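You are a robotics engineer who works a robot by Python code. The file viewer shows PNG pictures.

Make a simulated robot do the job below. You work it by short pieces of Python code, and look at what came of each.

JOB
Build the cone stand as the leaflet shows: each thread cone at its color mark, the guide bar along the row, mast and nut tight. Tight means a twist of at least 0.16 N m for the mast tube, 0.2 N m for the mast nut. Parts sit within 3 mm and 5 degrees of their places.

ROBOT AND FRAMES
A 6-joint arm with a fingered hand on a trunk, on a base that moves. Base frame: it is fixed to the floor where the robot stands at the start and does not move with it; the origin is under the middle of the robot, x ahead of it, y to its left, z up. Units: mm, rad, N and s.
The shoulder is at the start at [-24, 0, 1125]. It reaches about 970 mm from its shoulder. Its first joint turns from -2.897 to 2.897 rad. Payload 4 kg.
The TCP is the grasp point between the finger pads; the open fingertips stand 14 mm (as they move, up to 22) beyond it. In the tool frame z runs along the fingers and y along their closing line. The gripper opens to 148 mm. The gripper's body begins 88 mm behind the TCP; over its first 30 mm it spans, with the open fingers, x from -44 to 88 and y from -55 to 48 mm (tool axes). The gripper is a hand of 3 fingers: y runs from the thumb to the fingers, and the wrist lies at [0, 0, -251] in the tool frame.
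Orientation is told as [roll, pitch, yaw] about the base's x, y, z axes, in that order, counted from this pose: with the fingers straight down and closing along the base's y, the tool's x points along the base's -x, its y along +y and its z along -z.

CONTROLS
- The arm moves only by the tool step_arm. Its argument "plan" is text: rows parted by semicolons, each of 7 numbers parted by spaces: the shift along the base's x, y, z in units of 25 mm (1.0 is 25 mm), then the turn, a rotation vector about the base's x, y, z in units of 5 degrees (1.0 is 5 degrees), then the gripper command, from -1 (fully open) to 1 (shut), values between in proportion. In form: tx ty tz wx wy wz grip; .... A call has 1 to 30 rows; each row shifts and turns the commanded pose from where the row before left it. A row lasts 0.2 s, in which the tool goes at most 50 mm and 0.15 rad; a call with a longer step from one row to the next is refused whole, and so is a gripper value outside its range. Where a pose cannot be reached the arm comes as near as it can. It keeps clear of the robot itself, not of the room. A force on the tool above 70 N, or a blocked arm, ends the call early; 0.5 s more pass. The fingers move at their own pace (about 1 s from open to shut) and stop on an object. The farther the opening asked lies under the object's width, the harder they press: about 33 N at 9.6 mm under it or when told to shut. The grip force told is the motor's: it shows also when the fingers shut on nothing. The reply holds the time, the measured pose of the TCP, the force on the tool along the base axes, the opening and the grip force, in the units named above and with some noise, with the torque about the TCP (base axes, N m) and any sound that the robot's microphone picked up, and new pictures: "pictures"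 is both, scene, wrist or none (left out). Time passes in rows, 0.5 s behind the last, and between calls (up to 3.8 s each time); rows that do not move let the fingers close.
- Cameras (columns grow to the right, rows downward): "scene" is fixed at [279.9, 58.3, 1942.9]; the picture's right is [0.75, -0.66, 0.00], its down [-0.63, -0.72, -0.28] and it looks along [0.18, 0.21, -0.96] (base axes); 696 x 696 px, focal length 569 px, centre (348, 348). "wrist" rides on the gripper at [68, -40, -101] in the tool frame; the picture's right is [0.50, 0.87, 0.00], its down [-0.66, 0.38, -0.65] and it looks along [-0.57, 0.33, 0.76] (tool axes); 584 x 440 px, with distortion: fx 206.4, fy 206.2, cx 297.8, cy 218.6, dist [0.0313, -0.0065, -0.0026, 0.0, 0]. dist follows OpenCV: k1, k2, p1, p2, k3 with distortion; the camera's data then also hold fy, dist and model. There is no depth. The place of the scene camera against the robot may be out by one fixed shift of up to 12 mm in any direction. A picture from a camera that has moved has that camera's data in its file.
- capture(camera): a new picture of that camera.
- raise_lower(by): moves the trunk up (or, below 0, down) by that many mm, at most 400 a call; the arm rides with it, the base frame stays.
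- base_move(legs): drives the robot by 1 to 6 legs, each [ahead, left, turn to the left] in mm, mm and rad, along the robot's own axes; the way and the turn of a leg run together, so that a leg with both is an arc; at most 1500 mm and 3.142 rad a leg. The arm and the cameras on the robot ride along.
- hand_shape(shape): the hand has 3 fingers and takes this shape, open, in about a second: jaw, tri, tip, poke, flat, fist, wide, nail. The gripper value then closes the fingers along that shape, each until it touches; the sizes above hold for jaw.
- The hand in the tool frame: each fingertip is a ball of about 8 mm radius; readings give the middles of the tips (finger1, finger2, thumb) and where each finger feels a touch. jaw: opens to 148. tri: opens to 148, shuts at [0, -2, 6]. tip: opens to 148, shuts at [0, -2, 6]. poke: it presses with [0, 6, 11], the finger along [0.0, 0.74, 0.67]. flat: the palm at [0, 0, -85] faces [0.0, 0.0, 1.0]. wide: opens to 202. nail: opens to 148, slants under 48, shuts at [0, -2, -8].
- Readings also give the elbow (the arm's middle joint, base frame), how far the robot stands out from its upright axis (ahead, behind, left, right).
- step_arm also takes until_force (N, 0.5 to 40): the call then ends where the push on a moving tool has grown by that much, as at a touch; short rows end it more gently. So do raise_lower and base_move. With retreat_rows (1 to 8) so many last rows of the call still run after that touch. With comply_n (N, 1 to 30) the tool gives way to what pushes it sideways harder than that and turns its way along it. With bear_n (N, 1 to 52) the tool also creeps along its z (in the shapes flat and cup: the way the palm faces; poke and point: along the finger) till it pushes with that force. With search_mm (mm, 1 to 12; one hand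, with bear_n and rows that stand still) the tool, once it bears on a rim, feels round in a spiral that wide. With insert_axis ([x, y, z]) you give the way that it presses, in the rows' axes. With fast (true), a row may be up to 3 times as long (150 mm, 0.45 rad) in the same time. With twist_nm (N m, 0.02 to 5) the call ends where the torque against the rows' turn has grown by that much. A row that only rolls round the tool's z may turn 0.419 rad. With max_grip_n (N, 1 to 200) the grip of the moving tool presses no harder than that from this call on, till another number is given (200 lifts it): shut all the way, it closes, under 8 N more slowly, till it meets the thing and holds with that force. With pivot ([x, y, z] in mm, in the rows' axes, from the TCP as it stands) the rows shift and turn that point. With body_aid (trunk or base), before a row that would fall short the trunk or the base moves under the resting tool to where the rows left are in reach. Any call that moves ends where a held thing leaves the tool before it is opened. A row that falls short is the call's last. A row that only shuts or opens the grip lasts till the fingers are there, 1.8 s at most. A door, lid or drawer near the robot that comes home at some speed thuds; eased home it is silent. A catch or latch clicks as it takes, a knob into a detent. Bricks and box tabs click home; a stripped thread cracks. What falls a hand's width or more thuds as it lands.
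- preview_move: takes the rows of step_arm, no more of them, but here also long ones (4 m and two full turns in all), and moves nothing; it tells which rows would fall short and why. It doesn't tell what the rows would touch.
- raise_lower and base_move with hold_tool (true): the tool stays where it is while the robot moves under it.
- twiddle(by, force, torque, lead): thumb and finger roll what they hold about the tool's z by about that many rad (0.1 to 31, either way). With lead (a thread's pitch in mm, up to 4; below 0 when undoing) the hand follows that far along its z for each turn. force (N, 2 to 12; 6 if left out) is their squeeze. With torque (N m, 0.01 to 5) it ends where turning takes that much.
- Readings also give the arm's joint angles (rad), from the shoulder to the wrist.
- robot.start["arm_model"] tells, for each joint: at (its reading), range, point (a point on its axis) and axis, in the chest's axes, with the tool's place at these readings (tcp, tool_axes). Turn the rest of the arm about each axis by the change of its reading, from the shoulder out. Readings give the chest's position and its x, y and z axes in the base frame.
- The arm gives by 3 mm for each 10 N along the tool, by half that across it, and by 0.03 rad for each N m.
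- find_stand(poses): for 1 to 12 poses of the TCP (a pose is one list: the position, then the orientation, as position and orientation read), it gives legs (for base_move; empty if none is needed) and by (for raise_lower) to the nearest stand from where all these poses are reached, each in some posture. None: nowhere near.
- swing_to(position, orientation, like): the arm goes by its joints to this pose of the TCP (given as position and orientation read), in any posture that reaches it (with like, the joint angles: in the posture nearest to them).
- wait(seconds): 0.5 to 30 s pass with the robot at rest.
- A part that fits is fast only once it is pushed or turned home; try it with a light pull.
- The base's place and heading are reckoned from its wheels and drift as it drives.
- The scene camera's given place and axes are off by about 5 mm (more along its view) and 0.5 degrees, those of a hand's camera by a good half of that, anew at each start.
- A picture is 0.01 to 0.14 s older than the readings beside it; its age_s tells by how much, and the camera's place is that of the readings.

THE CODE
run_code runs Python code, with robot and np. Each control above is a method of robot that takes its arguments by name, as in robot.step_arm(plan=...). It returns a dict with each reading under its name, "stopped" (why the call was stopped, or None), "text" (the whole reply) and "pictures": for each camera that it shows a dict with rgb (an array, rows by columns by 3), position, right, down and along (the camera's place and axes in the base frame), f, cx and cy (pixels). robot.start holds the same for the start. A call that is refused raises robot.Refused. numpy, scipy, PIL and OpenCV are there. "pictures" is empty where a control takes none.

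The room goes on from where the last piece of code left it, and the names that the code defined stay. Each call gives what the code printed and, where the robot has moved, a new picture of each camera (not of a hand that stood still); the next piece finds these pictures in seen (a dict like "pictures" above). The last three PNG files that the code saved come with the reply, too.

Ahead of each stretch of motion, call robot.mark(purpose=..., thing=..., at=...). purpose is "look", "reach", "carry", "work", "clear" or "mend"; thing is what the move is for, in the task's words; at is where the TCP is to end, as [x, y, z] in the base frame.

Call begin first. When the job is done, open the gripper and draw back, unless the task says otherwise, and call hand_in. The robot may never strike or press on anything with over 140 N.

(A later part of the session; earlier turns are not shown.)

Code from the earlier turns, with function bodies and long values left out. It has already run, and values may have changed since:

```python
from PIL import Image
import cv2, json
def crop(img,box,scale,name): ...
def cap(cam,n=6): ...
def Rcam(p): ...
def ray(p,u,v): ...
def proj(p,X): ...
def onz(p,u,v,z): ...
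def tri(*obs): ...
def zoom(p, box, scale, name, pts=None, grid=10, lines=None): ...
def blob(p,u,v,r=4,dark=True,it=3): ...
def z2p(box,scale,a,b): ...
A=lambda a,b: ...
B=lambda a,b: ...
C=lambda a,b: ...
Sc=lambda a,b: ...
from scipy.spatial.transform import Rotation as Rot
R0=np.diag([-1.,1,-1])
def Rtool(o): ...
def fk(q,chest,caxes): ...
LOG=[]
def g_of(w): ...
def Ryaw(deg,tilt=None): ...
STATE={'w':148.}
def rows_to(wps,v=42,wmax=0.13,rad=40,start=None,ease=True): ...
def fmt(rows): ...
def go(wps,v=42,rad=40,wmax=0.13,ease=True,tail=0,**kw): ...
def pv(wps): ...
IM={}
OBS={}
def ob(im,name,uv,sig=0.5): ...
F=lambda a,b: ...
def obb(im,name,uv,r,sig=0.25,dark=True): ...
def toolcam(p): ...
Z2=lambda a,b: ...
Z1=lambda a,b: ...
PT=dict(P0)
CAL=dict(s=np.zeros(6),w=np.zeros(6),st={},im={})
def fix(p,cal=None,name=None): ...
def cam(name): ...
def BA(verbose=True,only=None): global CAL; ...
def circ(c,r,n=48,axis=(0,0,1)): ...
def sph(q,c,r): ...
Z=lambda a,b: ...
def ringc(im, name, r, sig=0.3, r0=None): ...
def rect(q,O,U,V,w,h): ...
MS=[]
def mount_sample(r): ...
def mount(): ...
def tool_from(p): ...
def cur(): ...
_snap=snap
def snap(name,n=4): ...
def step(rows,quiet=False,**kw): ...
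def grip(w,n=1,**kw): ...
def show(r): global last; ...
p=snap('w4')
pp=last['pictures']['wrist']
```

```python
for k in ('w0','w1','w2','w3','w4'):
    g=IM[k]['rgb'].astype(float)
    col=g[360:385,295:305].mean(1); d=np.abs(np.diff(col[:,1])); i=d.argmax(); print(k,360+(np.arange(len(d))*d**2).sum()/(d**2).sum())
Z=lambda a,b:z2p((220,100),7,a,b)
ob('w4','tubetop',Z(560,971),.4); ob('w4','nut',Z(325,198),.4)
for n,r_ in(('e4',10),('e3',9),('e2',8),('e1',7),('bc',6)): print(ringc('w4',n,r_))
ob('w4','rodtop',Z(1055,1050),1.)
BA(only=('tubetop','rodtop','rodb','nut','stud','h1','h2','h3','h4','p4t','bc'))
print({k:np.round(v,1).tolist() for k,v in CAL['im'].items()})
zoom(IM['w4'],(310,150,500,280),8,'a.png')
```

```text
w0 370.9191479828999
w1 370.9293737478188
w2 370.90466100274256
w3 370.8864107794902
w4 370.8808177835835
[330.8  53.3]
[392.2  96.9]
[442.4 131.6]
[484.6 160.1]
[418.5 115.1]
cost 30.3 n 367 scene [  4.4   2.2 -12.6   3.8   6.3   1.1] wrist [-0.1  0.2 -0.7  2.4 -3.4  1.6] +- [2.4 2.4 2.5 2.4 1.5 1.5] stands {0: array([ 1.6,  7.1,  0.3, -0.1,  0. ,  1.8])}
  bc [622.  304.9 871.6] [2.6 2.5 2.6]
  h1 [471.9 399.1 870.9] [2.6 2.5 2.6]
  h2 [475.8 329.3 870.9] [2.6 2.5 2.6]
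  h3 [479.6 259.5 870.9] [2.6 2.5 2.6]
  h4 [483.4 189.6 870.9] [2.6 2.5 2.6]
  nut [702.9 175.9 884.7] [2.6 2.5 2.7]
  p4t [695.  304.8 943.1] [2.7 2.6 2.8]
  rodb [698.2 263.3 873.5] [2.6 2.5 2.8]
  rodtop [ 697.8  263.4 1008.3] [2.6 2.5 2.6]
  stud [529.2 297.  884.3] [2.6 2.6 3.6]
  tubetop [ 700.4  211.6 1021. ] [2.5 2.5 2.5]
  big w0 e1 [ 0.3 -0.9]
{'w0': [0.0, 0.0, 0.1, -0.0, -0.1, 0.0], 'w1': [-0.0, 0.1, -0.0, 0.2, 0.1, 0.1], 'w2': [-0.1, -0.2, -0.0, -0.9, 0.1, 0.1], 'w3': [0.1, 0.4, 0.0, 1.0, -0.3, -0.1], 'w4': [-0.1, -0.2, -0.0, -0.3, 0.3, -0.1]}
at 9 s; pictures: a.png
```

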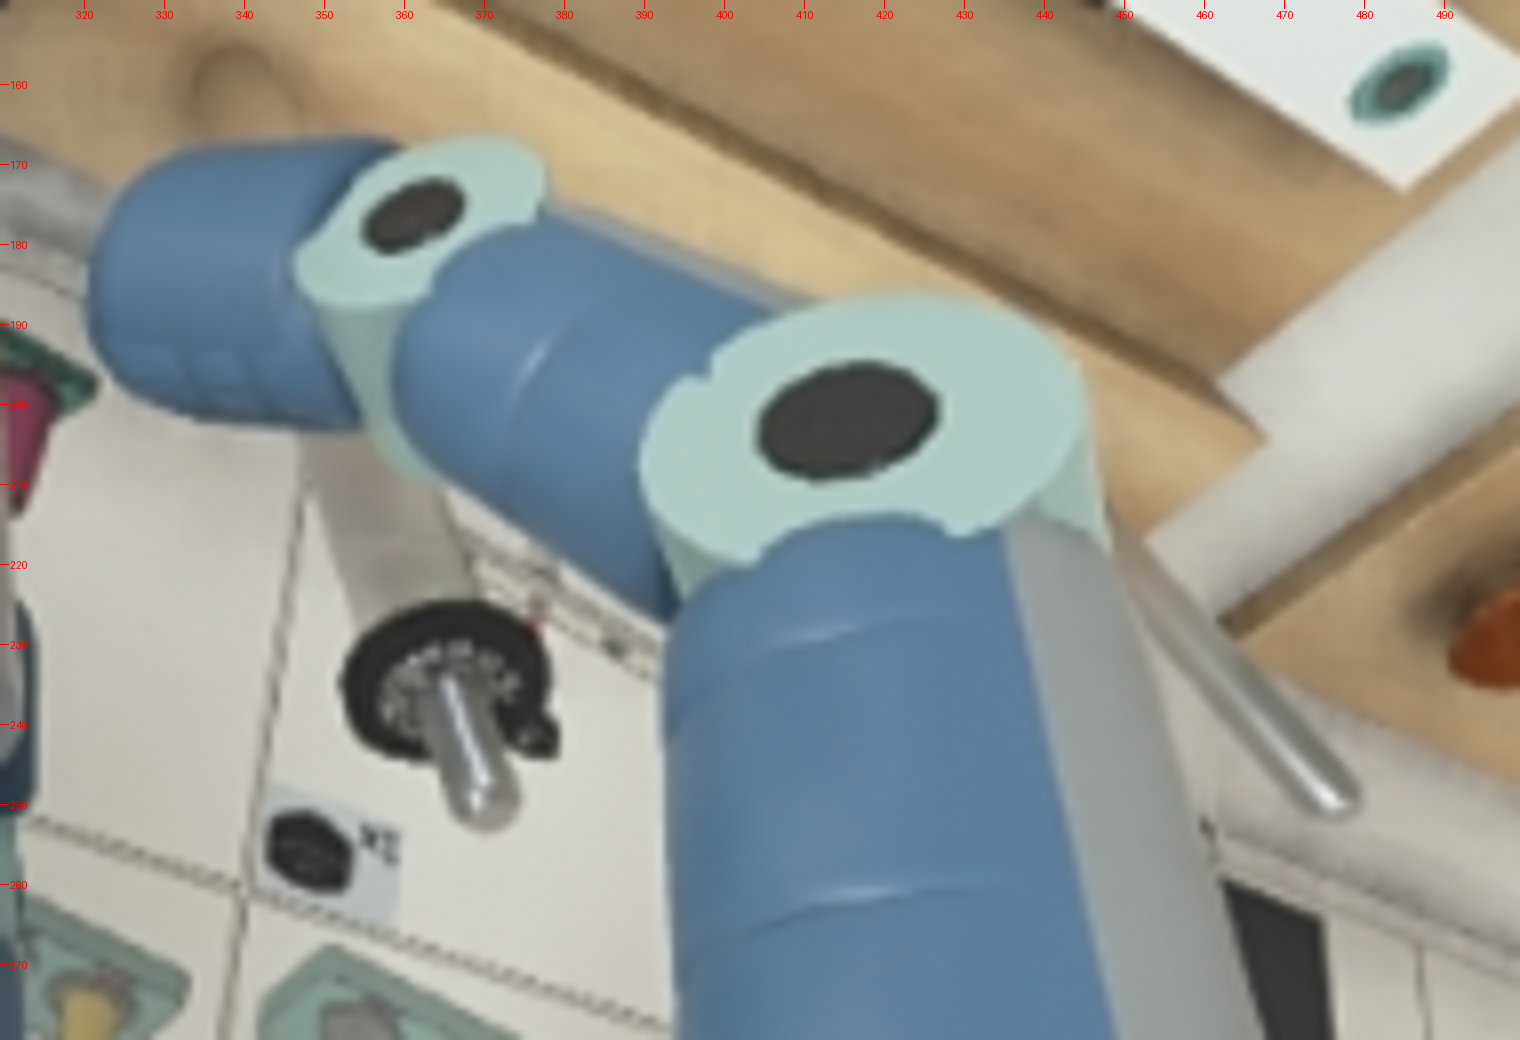

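```python
def mount(): 
    U,_,Vt=np.linalg.svd(np.mean([m[1] for m in MS],0)); return np.array([68.4,-39.5,-101.]),U@Vt
r=grip(0,max_grip_n=20); print(r['text'])
p=snap('w5')
zoom(p,(220,100,380,280),7,'a.png',lines=[proj(cam('w5'),circ(PT['tubetop'],7)),proj(cam('w5'),circ([*PT['tubetop'][:2],886],13))])
```

```text
t 11.2 pos [701.3, 210.4, 997.7] ori [-0.002, 0.003, -0.007] F [0.8, 0.1, -0.4] T [-0.01, 0.01, 0.03] w 11.6 ff 19.9 stopped: None
  extra: {'mean force': [-0.07, -0.2, 0.1], 'touch': [[5.6, 2.1, 5.3], [-5.5, 3.4, 4.4], [0.3, -7.9, 4.8]]}
clock: 11.2
position: [701.3, 210.4, 997.7]
orientation: [-0.002, 0.003, -0.007]
force: [0.8, 0.1, -0.4]
mean force: [-0.07, -0.2, 0.1]
wrist_torque: [-0.01, 0.01, 0.03]
grip_width: 11.6
finger_force: 19.9
shape: tip
fingertips: [[9.9, 5.7, 4.8], [-10.3, 5.5, 4.9], [0.0, -12.2, 5.0]]
touch: [[5.6, 2.1, 5.3], [-5.5, 3.4, 4.4], [0.3, -7.9, 4.8]]
joint angles: [0.126, 0.565, 0.0, 1.401, 0.019, 1.044, -1.695]
elbow: [387.0, 250.7, 1387.4]
joints allow a turn about the tool's z of: [4.712, -1.222]
trunk travel left (down, up): [-275.0, 42.0]
robot x, y, heading: [144.6, 279.7, 0.002]
stands out: [611.0, 278.0, 333.0, 260.0]
chest position: [87.6, 279.7, 1128.6]
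chest axes: [[0.9912, 0.0018, -0.1323], [-0.0018, 1.0, 0.0], [0.1323, 0.0002, 0.9912]]
w5 tcp [699.58, 210.54, 997.1] [-0.0019, 0.0019, -0.0069]
at 11 s; pictures: scene, wrist, a.png
```

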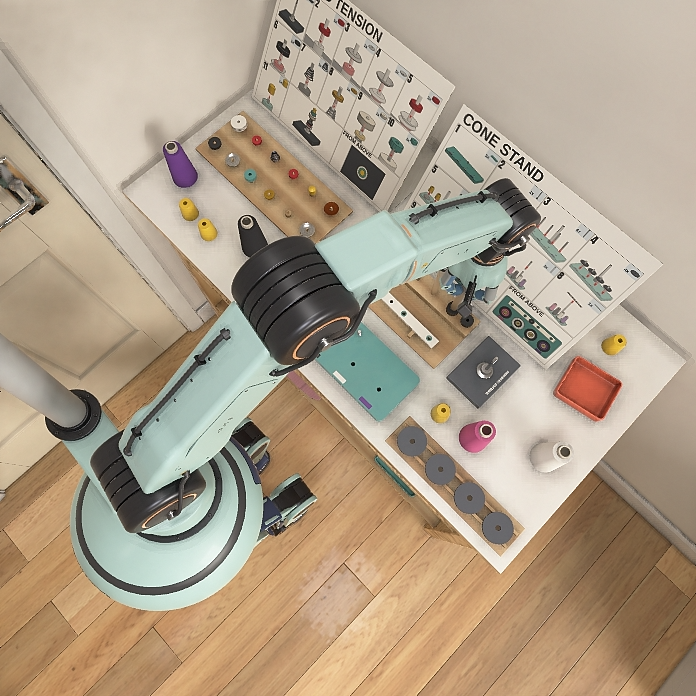

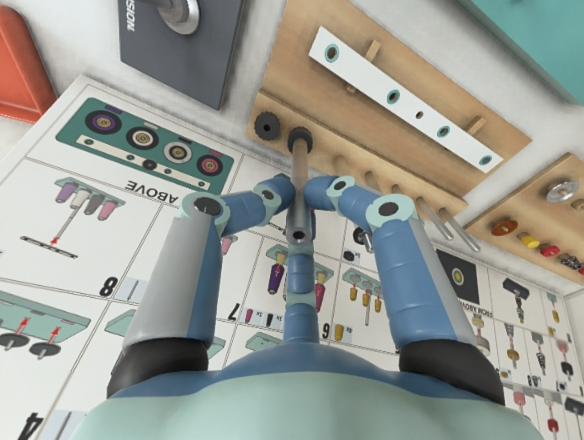

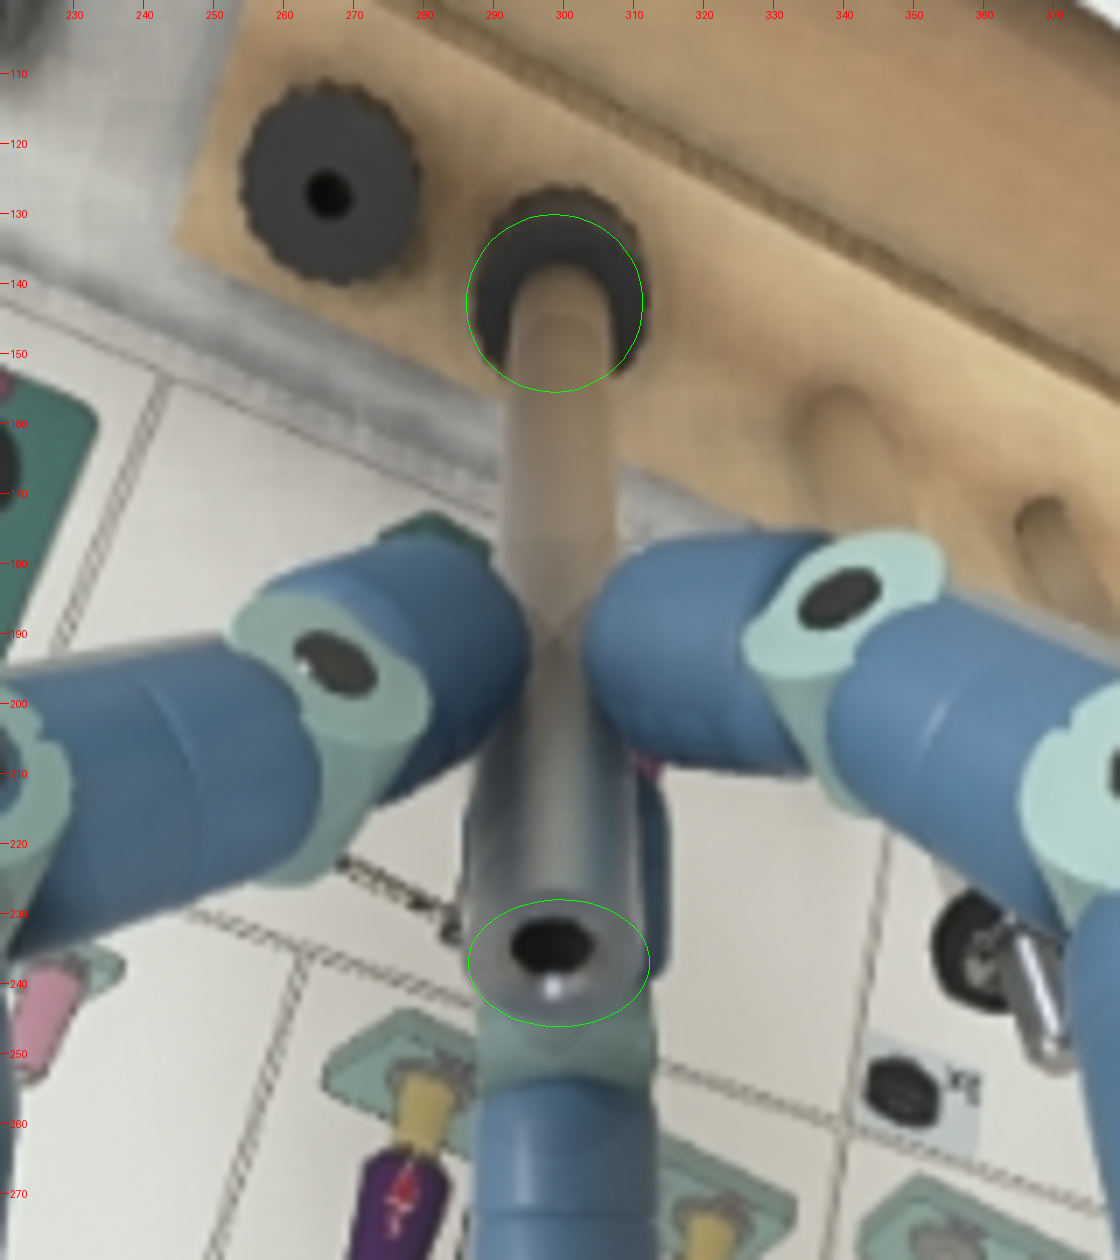

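```python
robot.mark(purpose='carry',thing='mast tube',at=[529,297,1005])
X,R=cur()
r=go([((X[0],X[1],1042),None,0),((560,281,1032),0,0)],v=34,rad=14)
p=snap('w6'); print(last['fingertips'],last.get('touch'))
zoom(p,(220,60,400,270),7,'a.png',pts=[proj(cam('w6'),PT[n]) for n in ('stud',)])
zoom(p,(0,0,584,440),2.5,'b.png',grid=20)
```

```text
t 13.3 pos [561.5, 282.1, 1029.7] ori [0.002, -0.003, 0.001] F [-0.4, 0.1, -0.6] T [0.0, 0.0, 0.04] w 12.1 ff 20.0 stopped: None
  extra: {'touch': [[6.3, 1.5, 4.9], [-5.5, 4.1, 5.4], [-0.4, -7.7, 5.0]]}
w6 tcp [560.19, 281.23, 1031.05] [-0.0005, -0.0039, 0.0026]
[[9.9, 5.7, 4.8], [-10.3, 5.5, 4.9], [0.0, -12.2, 5.0]] [[6.3, 1.5, 4.9], [-5.5, 4.1, 5.4], [-0.4, -7.7, 5.0]]
at 13 s; pictures: scene, wrist, a.png, b.png
```

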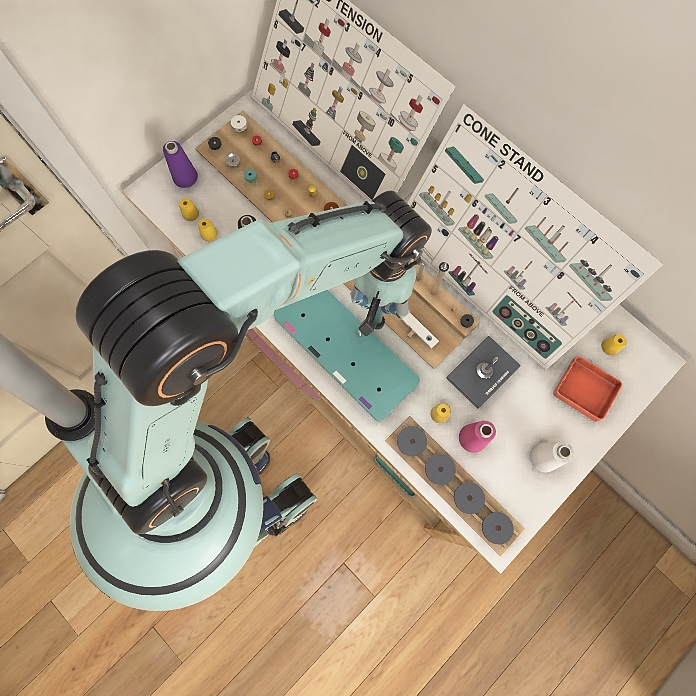

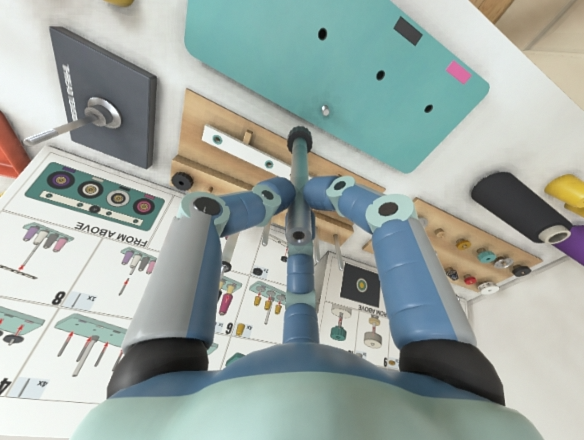

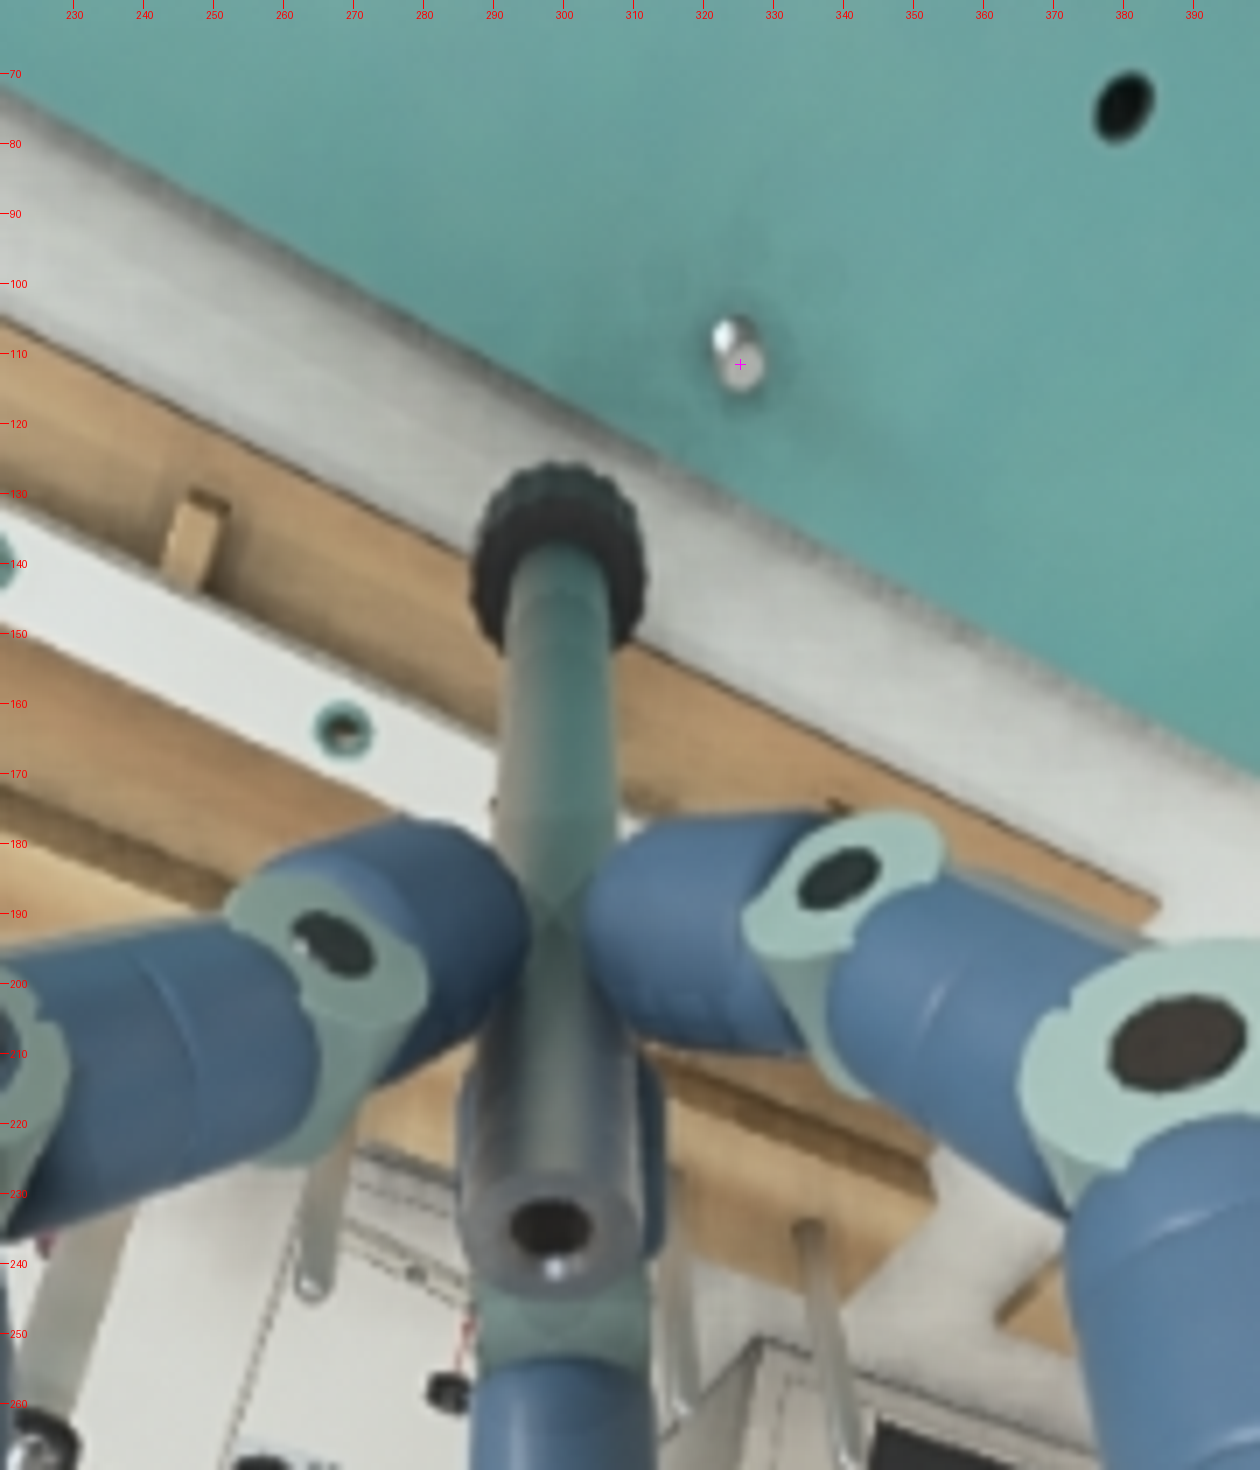

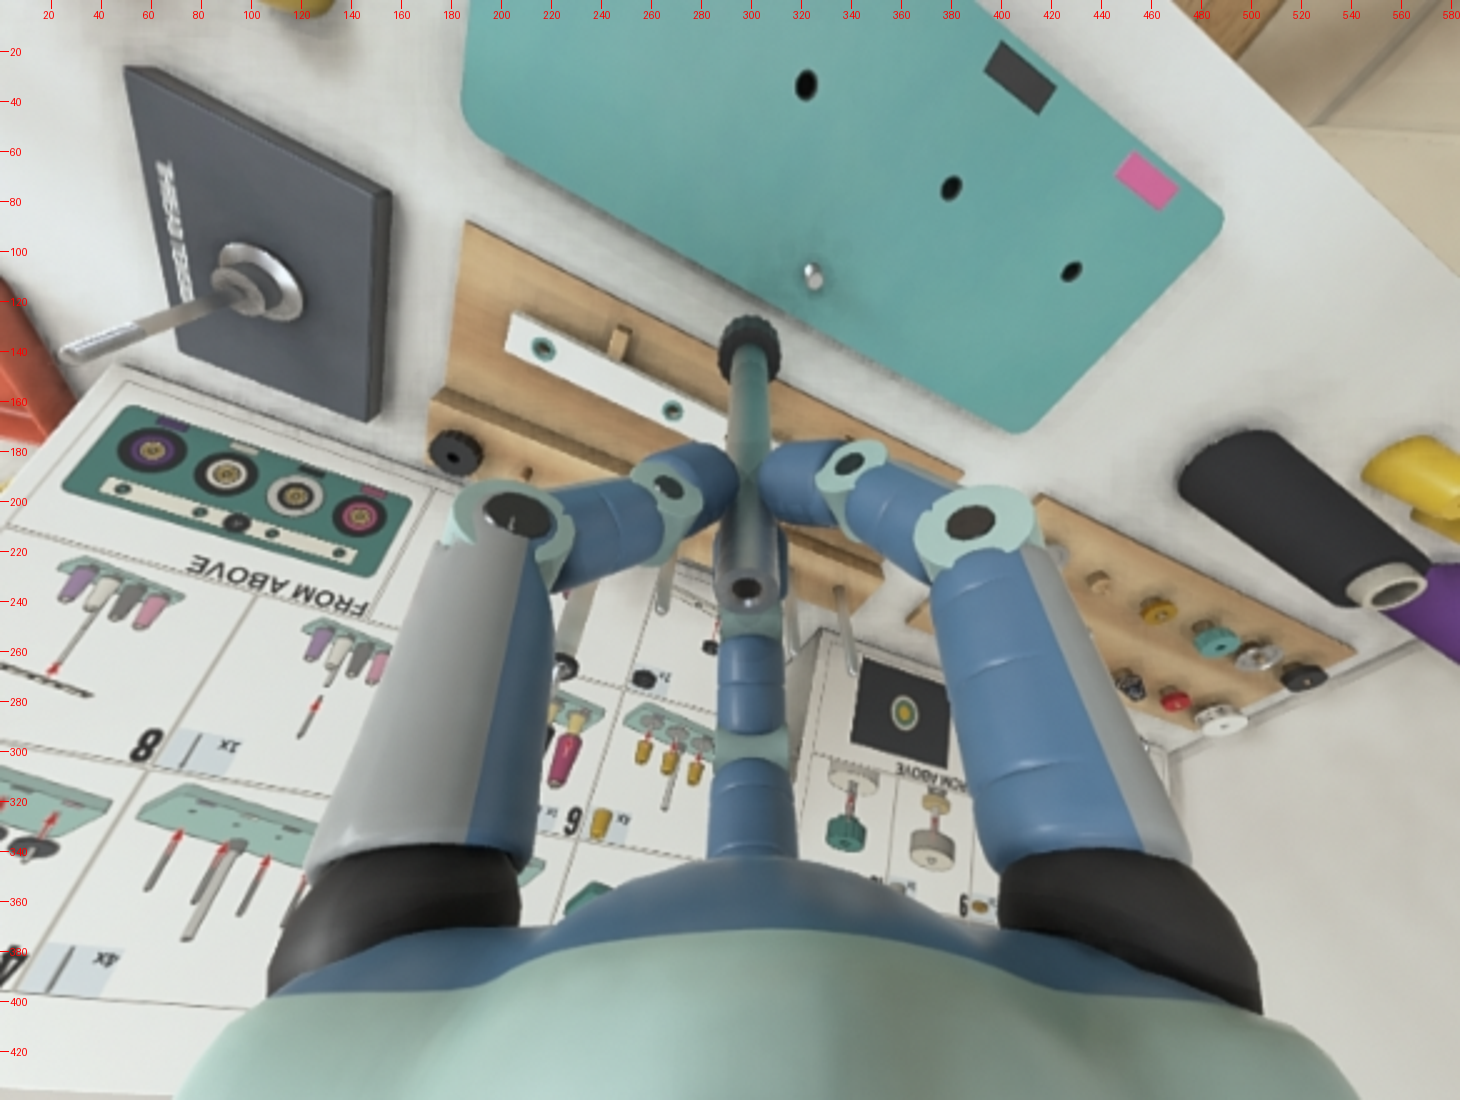

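```python
Z=lambda a,b:z2p((220,60),7,a,b)
ob('w6','stud',Z(740,367),.3)
for n,r_ in(('h1',6.5),('h2',7.5),('h3',8.5)): print(obb('w6',n,proj(cam('w6'),PT[n]),r_))
for n,r_ in(('e4',6.5),('e3',6)): print(ringc('w6',n,r_))
ob('w6','nut',F(453,457),.5); ob('w6','tr2',F(467,220),.6); ob('w6','tr1',Z(1163,905),.6); ob('w6','p2t',Z(684,1405),.8); ob('w6','p4t',Z(313,1286),.8); ob('w6','p1b',Z(808,1233),.8)
ob('w6','black',F(1392,593),.8); ob('w6','leafR',F(115,364),.7)
ob('w4','p1t',z2p((310,150),8,1335,791),.7)
del OBS[('w6','p2t')]
BA(only=('tubetop','stud','h1','h2','h3','h4','p4t','p1t','p2t','p3t'))
def tcam(name): return toolcam(cam(name))
def intool(name,X): p=IM[name]; return Rtool(p['ori']).T@(np.array(X)-p['tcp'])
foot4=intool('w4',[*PT['tubetop'][:2],PT['rodb'][2]]); top4=intool('w4',PT['tubetop']); print(foot4,top4)
uv=proj(tcam('w4'),foot4)+[.75,-1.2]; foot=onz(tcam('w6'),*uv,foot4[2]+.3)
top=onz(tcam('w6'),*Z(551,1233),top4[2]+.3); print('foot',foot,'top',top)
t=tcam('w6')
zoom(IM['w6'],(260,100,340,260),9,'a.png',lines=[proj(t,circ(foot,13)),proj(t,circ(foot+(top-foot)*.095,13)),proj(t,circ(top,7)),proj(cam('w6'),circ(PT['stud'],4)),proj(cam('w6'),circ([*PT['stud'][:2],PT['h1'][2]],4))])
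```

```text
[428.1 108.2]
[380.   74.7]
[322.   33.6]
[217.  139.2]
[268.6 163.9]
cost 36.1 n 401 scene [  4.8   1.4 -12.5   4.3   5.6   1.2] wrist [-0.1  0.3 -0.6  1.7 -3.6  2.1] +- [2.4 2.4 2.5 2.3 1.4 1.4] stands {0: array([ 1.3,  7.2,  0.1, -0.1,  0. ,  2.6])}
  h1 [472.1 399.5 870.3] [2.6 2.5 2.6]
  h2 [476.  329.6 870.3] [2.6 2.5 2.6]
  h3 [479.9 259.7 870.3] [2.5 2.5 2.6]
  h4 [483.7 189.8 870.3] [2.6 2.5 2.6]
  p1t [688.4 430.7 943.4] [2.6 2.6 2.6]
  p2t [690.7 388.8 943.4] [2.7 2.6 2.6]
  p3t [692.9 347.2 943.4] [2.7 2.6 2.6]
  p4t [695.2 305.1 943.4] [2.7 2.5 2.6]
  stud [530.  297.2 884.2] [2.6 2.5 3. ]
  tubetop [ 700.7  211.7 1020.8] [2.5 2.5 2.5]
  big w0 e1 [ 0.3 -0.9]
[ -0.2   0.5 123. ] [  0.2   0.3 -24.2]
foot [ -0.8   1.4 123.3] top [ -0.5  -0.2 -23.9]
at 13 s; pictures: a.png
```

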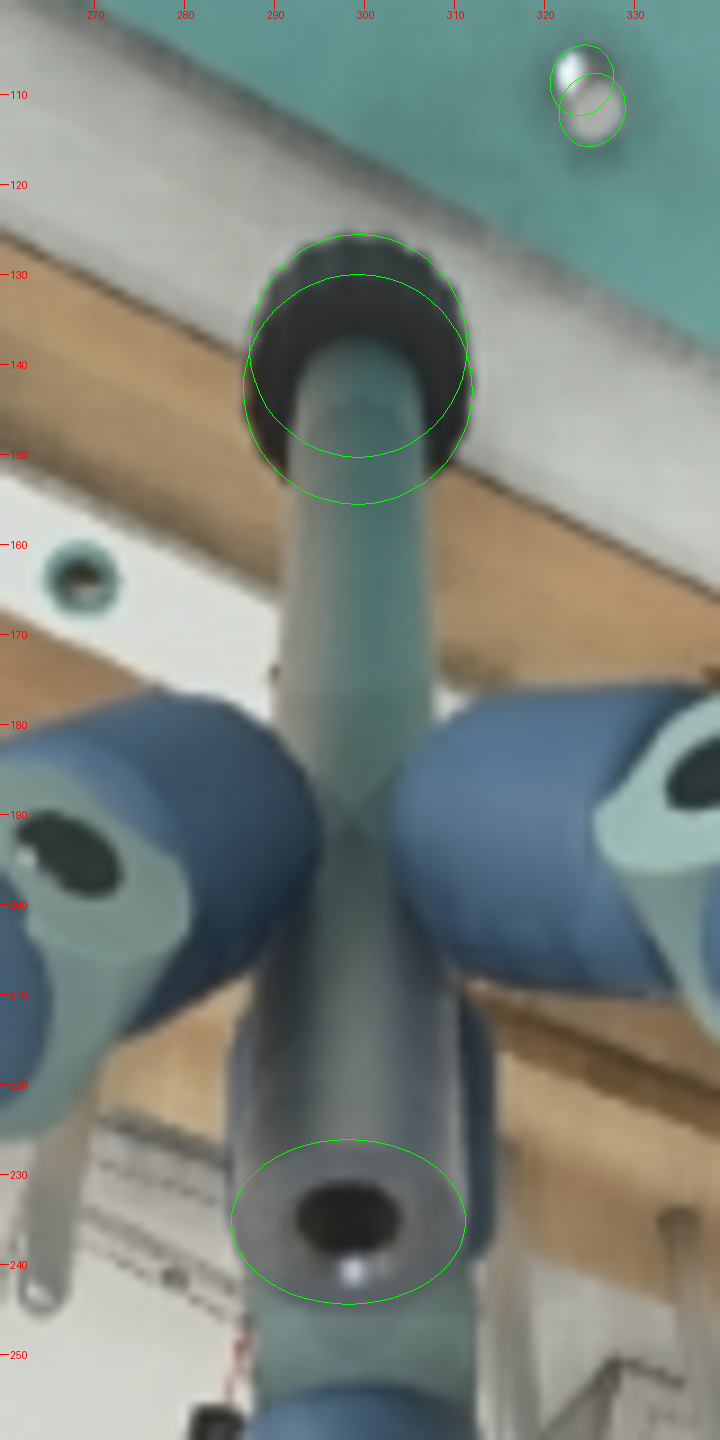

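```python
def pose_for(pt_tool,ax_tool,target,yaw):
    """TCP pose that puts the held point on target with the held axis straight down"""
    a=np.array(ax_tool,float);a/=np.linalg.norm(a); Rz=Ryaw(yaw); w=Rz.as_matrix()@R0@a
    c=np.cross(w,[0,0,-1.]); R=Rot.from_rotvec(c)*Rz
    return np.array(target,float)-R.as_matrix()@R0@np.array(pt_tool),R
def held(pt_tool):
    X,R=cur(); return X+R.as_matrix()@R0@np.array(pt_tool)
foot=np.array([-.6,1.3,123.3]); axis=foot-top
T,R=pose_for(foot,axis,PT['stud']+[0,0,6],0); print(T,R.as_euler('xyz',degrees=True))
r=go([(T+[0,0,12],R,0),(T,R,0)],v=22,rad=8)
print('foot err',held(foot)-PT['stud'],'top err',held(top)-PT['stud'])
p=snap('w7'); t=tcam('w7')
zoom(p,(260,100,340,260),9,'a.png',lines=[proj(t,circ(foot,13)),proj(t,circ(top,7)),proj(cam('w7'),circ(PT['stud'],4))],pts=[proj(cam('w7'),PT[n]) for n in('h2','h3')])
```

```text
[ 529.5  297.1 1013.5] [-0.6  0.  -0. ]
t 14.5 pos [530.6, 298.1, 1013.6] ori [-0.005, 0.002, 0.001] F [-0.3, 0.6, -0.1] T [0.01, 0.0, 0.01] w 12.0 ff 19.6 stopped: None
  extra: {'touch': [[5.8, 2.3, 5.0], [-6.5, 3.6, 4.7], [0.3, -7.9, 5.1]]}
foot err [0.3 0.9 6.9] top err [  0.4   0.2 154.1]
w7 tcp [529.9, 297.43, 1014.38] [-0.0054, 0.0016, 0.0011]
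at 15 s; pictures: scene, wrist, a.png
```

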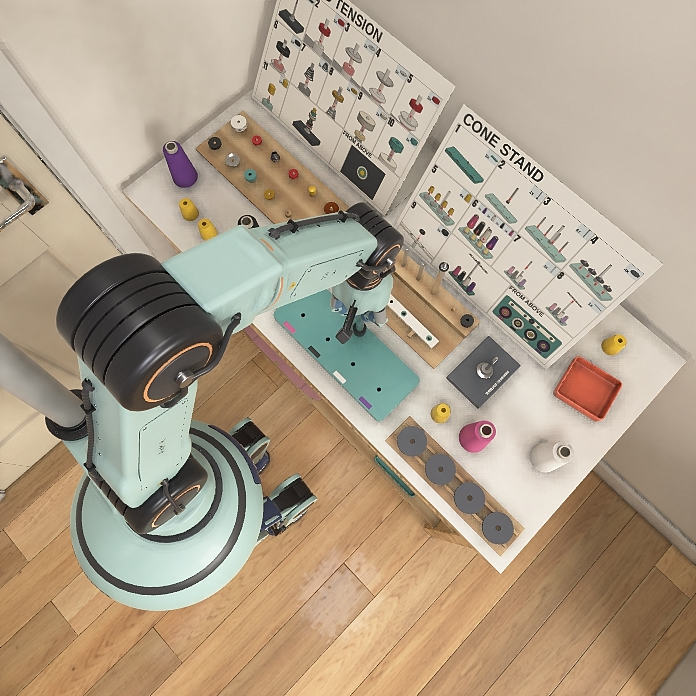

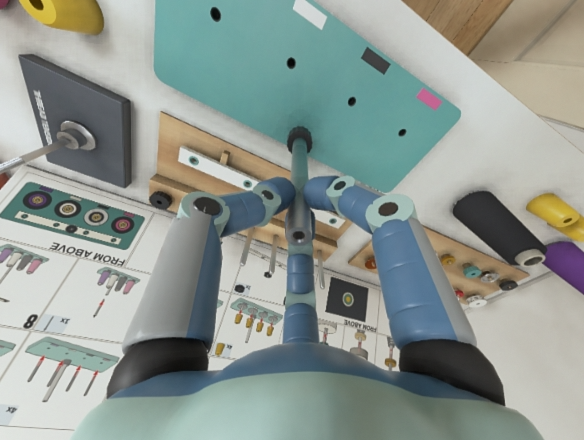

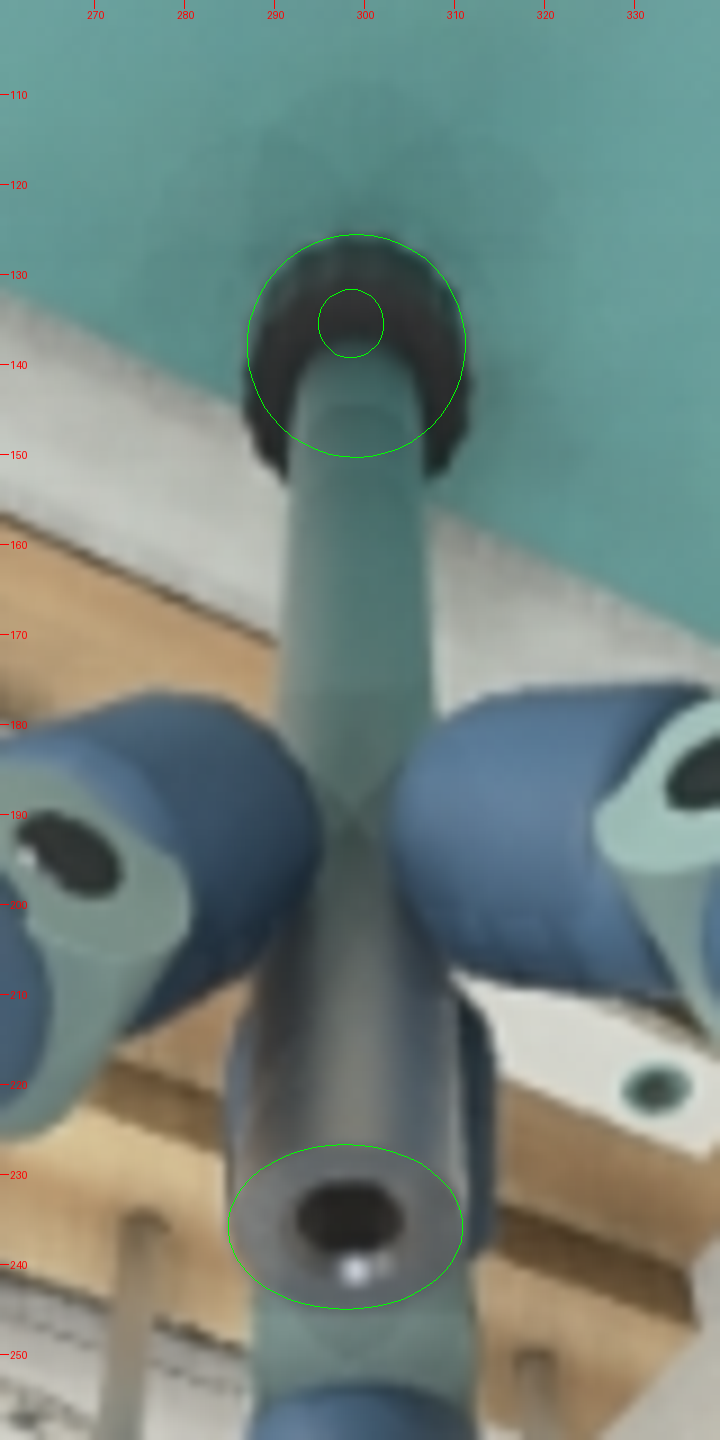

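```python
def holes(im,names=('h1','h2','h3','h4')):
    q=cam(im)
    for n in names:
        uv=proj(q,PT[n]); c=proj(q,circ(PT[n],4.5)); r_=np.linalg.norm(c-uv,axis=1).max()+2.2
        if 12<uv[0]<570 and 11<uv[1]<428:
            b=obb(im,n,uv,r_); print(' ',n,np.round(b-uv,2).tolist())
holes('w7')
BA(only=('stud','h1','h2','h3','h4'))
e=held(foot)-PT['stud']; print(e)
rows=[[-e[0]/25,-e[1]/25,-3/25,0,0,0,1]]+[[0,0,-2/25,0,0,0,1]]*8
r=step(rows,until_force=4)
print('foot err',held(foot)-PT['stud'],'top err',held(top)-PT['stud'])
p=snap('w8'); t=tcam('w8')
zoom(p,(260,100,340,260),9,'a.png',lines=[proj(t,circ(foot,13)),proj(t,circ(top,7))])
```

```text
h1 [-0.05, 0.63]
  h2 [-0.11, 0.69]
  h3 [0.02, 0.7]
  h4 [0.29, 1.07]
cost 37.0 n 415 scene [  4.8   1.4 -12.9   4.6   5.7   1.5] wrist [-0.1  0.3 -0.6  1.1 -3.8  2.3] +- [2.4 2.4 2.5 2.2 1.4 1.4] stands {0: array([ 1.4,  7.3,  0.1, -0.1,  0. ,  2.6])}
  h1 [472.4 399.6 870.4] [2.6 2.5 2.5]
  h2 [476.2 329.7 870.4] [2.5 2.5 2.5]
  h3 [480.1 259.9 870.4] [2.5 2.5 2.5]
  h4 [483.9 190.  870.4] [2.5 2.5 2.5]
  stud [530.2 297.3 884.2] [2.6 2.5 3. ]
  big w0 e1 [ 0.3 -0.9]
[0.1 0.8 6.8]
t 16.6 pos [531.1, 298.5, 1000.7] ori [-0.005, 0.002, 0.001] F [0.6, 0.8, -1.2] T [-0.03, 0.0, 0.0] w 11.8 ff 20.3 stopped: stopped in row 8: the force on the tool changed by as much as was asked; the commanded pose now lies on the row's line, as far along as the tool got
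  extra: {'touch': [[5.9, 3.0, 5.5], [-5.9, 4.3, 4.5], [-0.7, -8.3, 4.5]], 'stopped in row 8': "the force on the tool changed by as much as was asked; the commanded pose now lies on the row's line, as far along as the tool got"}
foot err [-0.4  1.4 -7.4] top err [ -0.2   0.6 139.8]
w8 tcp [529.47, 297.93, 1000.1] [-0.0043, 0.0019, 0.001]
at 17 s; pictures: scene, wrist, a.png
```

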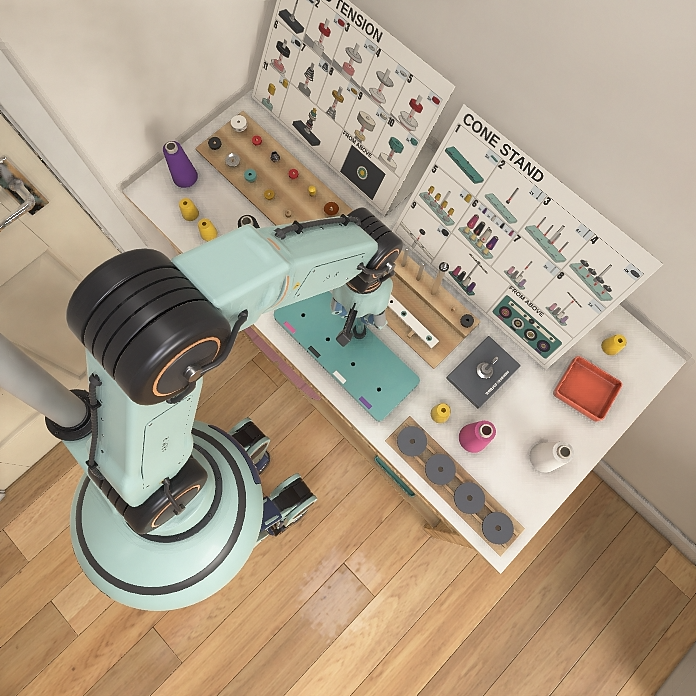

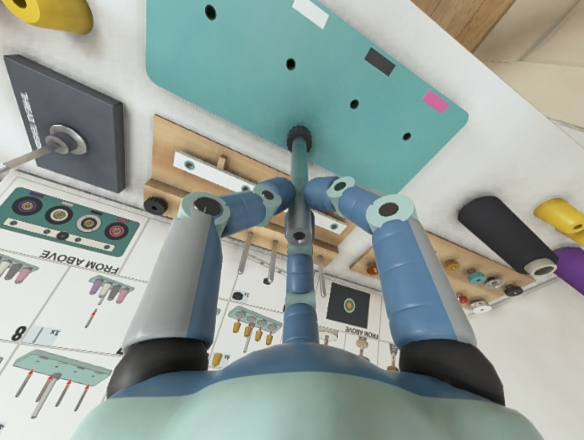

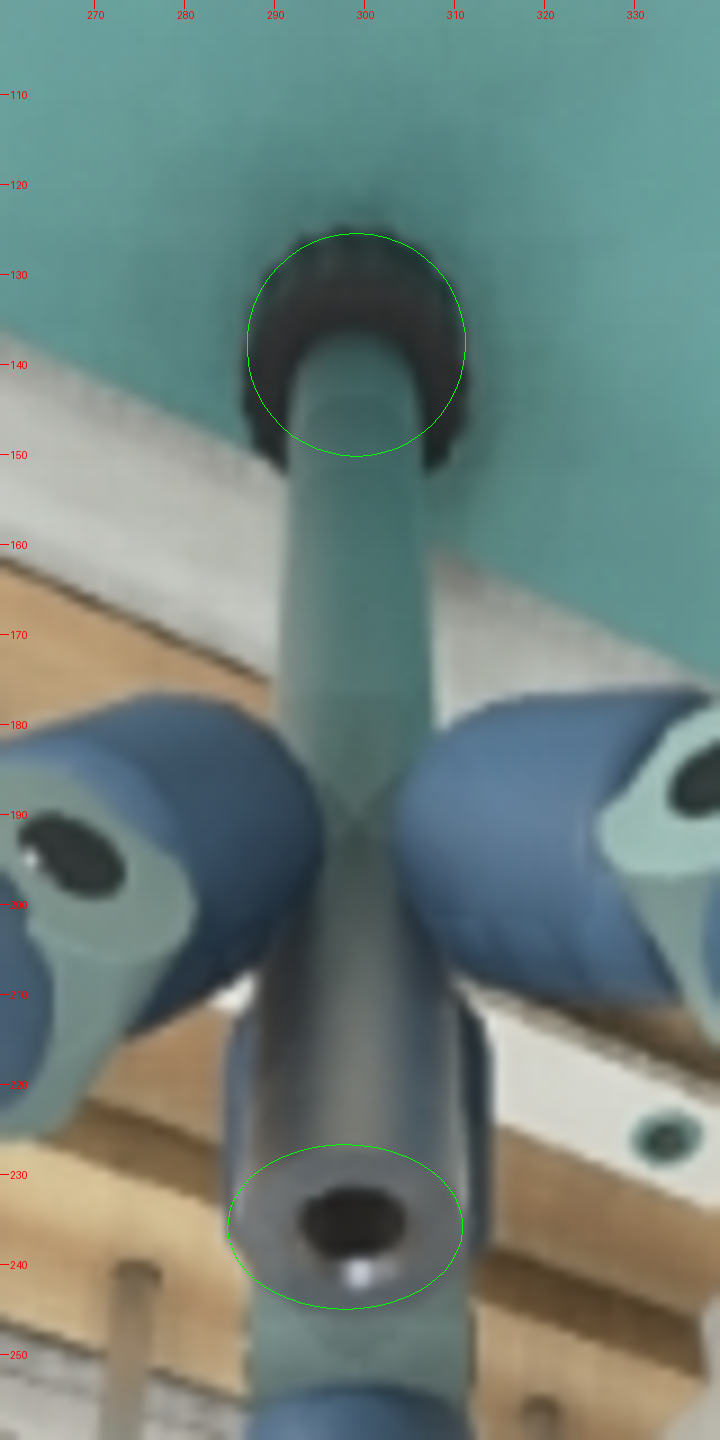

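```python
robot.mark(purpose='work',thing='mast tube',at=[530,297,994])
def tubetop_z(name):
    q=cam(name); uv=proj(q,[*PT['stud'][:2],1020]); b=blob(IM[name],uv[0],uv[1]-1,r=8.5)
    o,d=ray(q,*b); t=((PT['stud'][:2]-o[:2])@d[:2])/(d[:2]@d[:2]); X=o+t*d; return b,X
print(tubetop_z('w8'))
r=show(robot.twiddle(by=6.3,force=8,torque=0.24,lead=1.25)); print(r['text'])
p=snap('w9'); print(tubetop_z('w9'))
zoom(p,(240,100,360,270),8,'a.png',lines=[proj(cam('w9'),circ([*PT['stud'][:2],PT['h1'][2]],13))])
```

```text
(array([298.7, 235.4]), array([ 529.7,  298.2, 1023.5]))
t 35.5 pos [531.1, 297.4, 998.9] ori [0.008, -0.006, 3.122] F [0.1, 0.2, -0.5] T [-0.01, 0.01, -0.01] w 20.8 ff 0.0 stopped: None
  extra: {'mean force': [-0.04, 0.27, 0.13], 'fingers rolled': 6.301, 'strokes': 3}
clock: 35.5
position: [531.1, 297.4, 998.9]
orientation: [0.008, -0.006, 3.122]
force: [0.1, 0.2, -0.5]
mean force: [-0.04, 0.27, 0.13]
wrist_torque: [-0.01, 0.01, -0.01]
grip_width: 20.8
finger_force: 0.0
shape: tip
fingertips: [[14.8, 8.8, 5.6], [-14.8, 9.0, 4.7], [-0.8, -17.9, 6.1]]
joint angles: [-0.045, 0.168, 0.0, 2.073, -0.017, 0.773, 1.649]
elbow: [264.1, 286.5, 1471.3]
trunk travel left (down, up): [-275.0, 42.0]
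robot x, y, heading: [144.6, 279.7, 0.002]
stands out: [484.0, 278.0, 333.0, 260.0]
chest position: [87.5, 279.7, 1128.6]
chest axes: [[0.9912, 0.0018, -0.1322], [-0.0018, 1.0, 0.0], [0.1322, 0.0002, 0.9912]]
fingers rolled: 6.301
strokes: 3
w9 tcp [529.69, 297.93, 999.31] [0.0052, -0.0059, 3.1207]
(array([301.1, 235.8]), array([ 530.5,  296.9, 1023.3]))
at 36 s; pictures: scene, wrist, a.png
```

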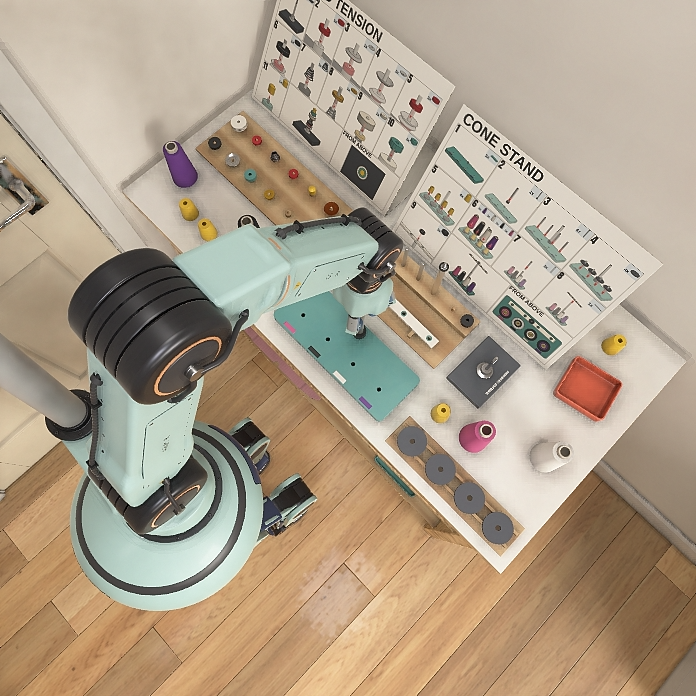

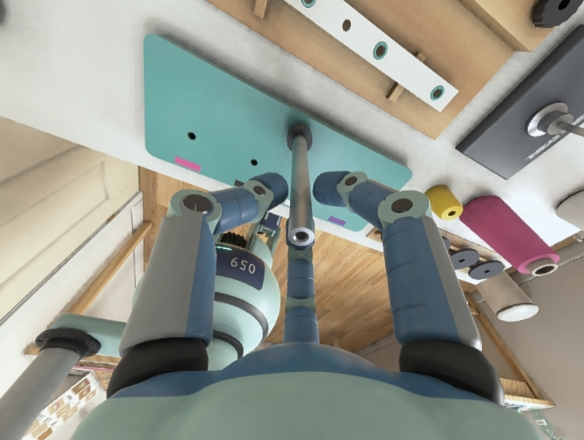

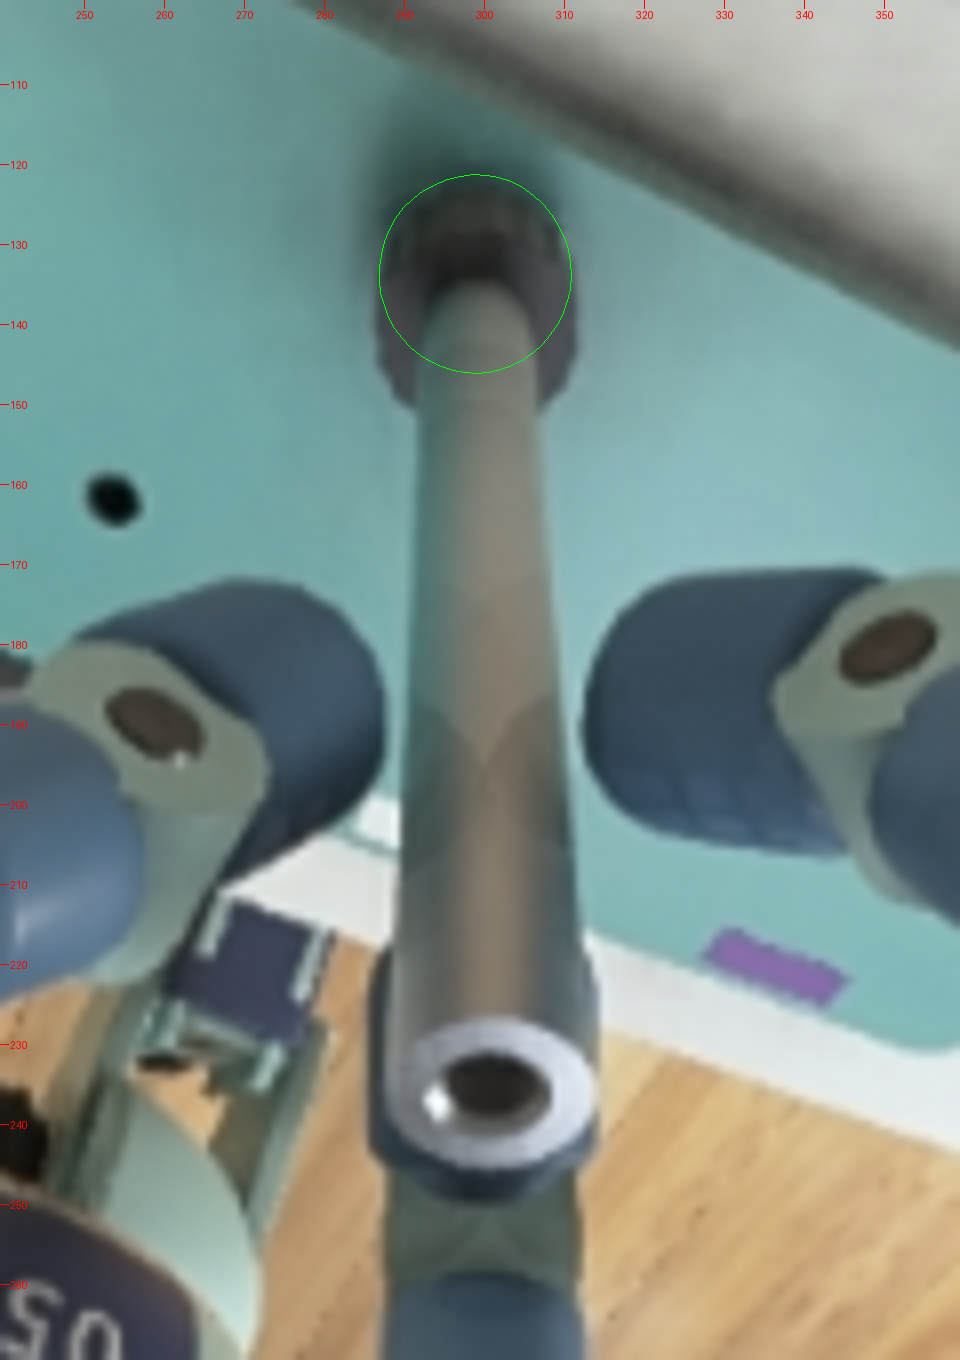

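```python
holes('w8'); holes('w9',('h1','h2'))
for n,r_ in(('e4',10),('e3',11),('bc',8)): print(proj(cam('w9'),PT[n]),ringc('w9',n,r_))
for n,r_ in(('e4',7.5),): print(ringc('w8',n,r_))
zoom(IM['w9'],(0,0,584,440),2.5,'a.png',grid=20,pts=[proj(cam('w9'),PT[n]) for n in ('h1','h2','e2','e3','e4','bc','tr2','y3','pink','d1','d2','d3','d4','nut')])
BA(only=('stud','h1','h2','h3','h4','tubetop'))
print(tubetop_z('w8'),tubetop_z('w9'))
print({k:np.round(v,1).tolist() for k,v in CAL['im'].items()})
```

```text
h1 [0.48, -0.0]
  h2 [0.59, -0.02]
  h3 [1.01, 0.01]
Traceback (most recent call last):
  File "code23", line 1, in <module>
    holes('w8'); holes('w9',('h1','h2'))
    ~~~~~^^^^^^
  File "code21", line 6, in holes
    b=obb(im,n,uv,r_); print(' ',n,np.round(b-uv,2).tolist())
  File "code9", line 9, in obb
    def obb(im,name,uv,r,sig=0.25,dark=True): q=blob(IM[im],*uv,r=r,dark=dark); ob(im,name,q,sig); return q
                                                ~~~~^^^^^^^^^^^^^^^^^^^^^^^^^^
  File "code4", line 6, in blob
    d=np.hypot(xs-u,ys-v); bg=np.median(P[(d>r-0.7)&(d<r+0.7)])
                                        ~^^^^^^^^^^^^^^^^^^^^^
IndexError: boolean index did not match indexed array along axis 0; size of axis is 0 but size of corresponding boolean axis is 29
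at 36 s; pictures: none, as the robot has not moved
```

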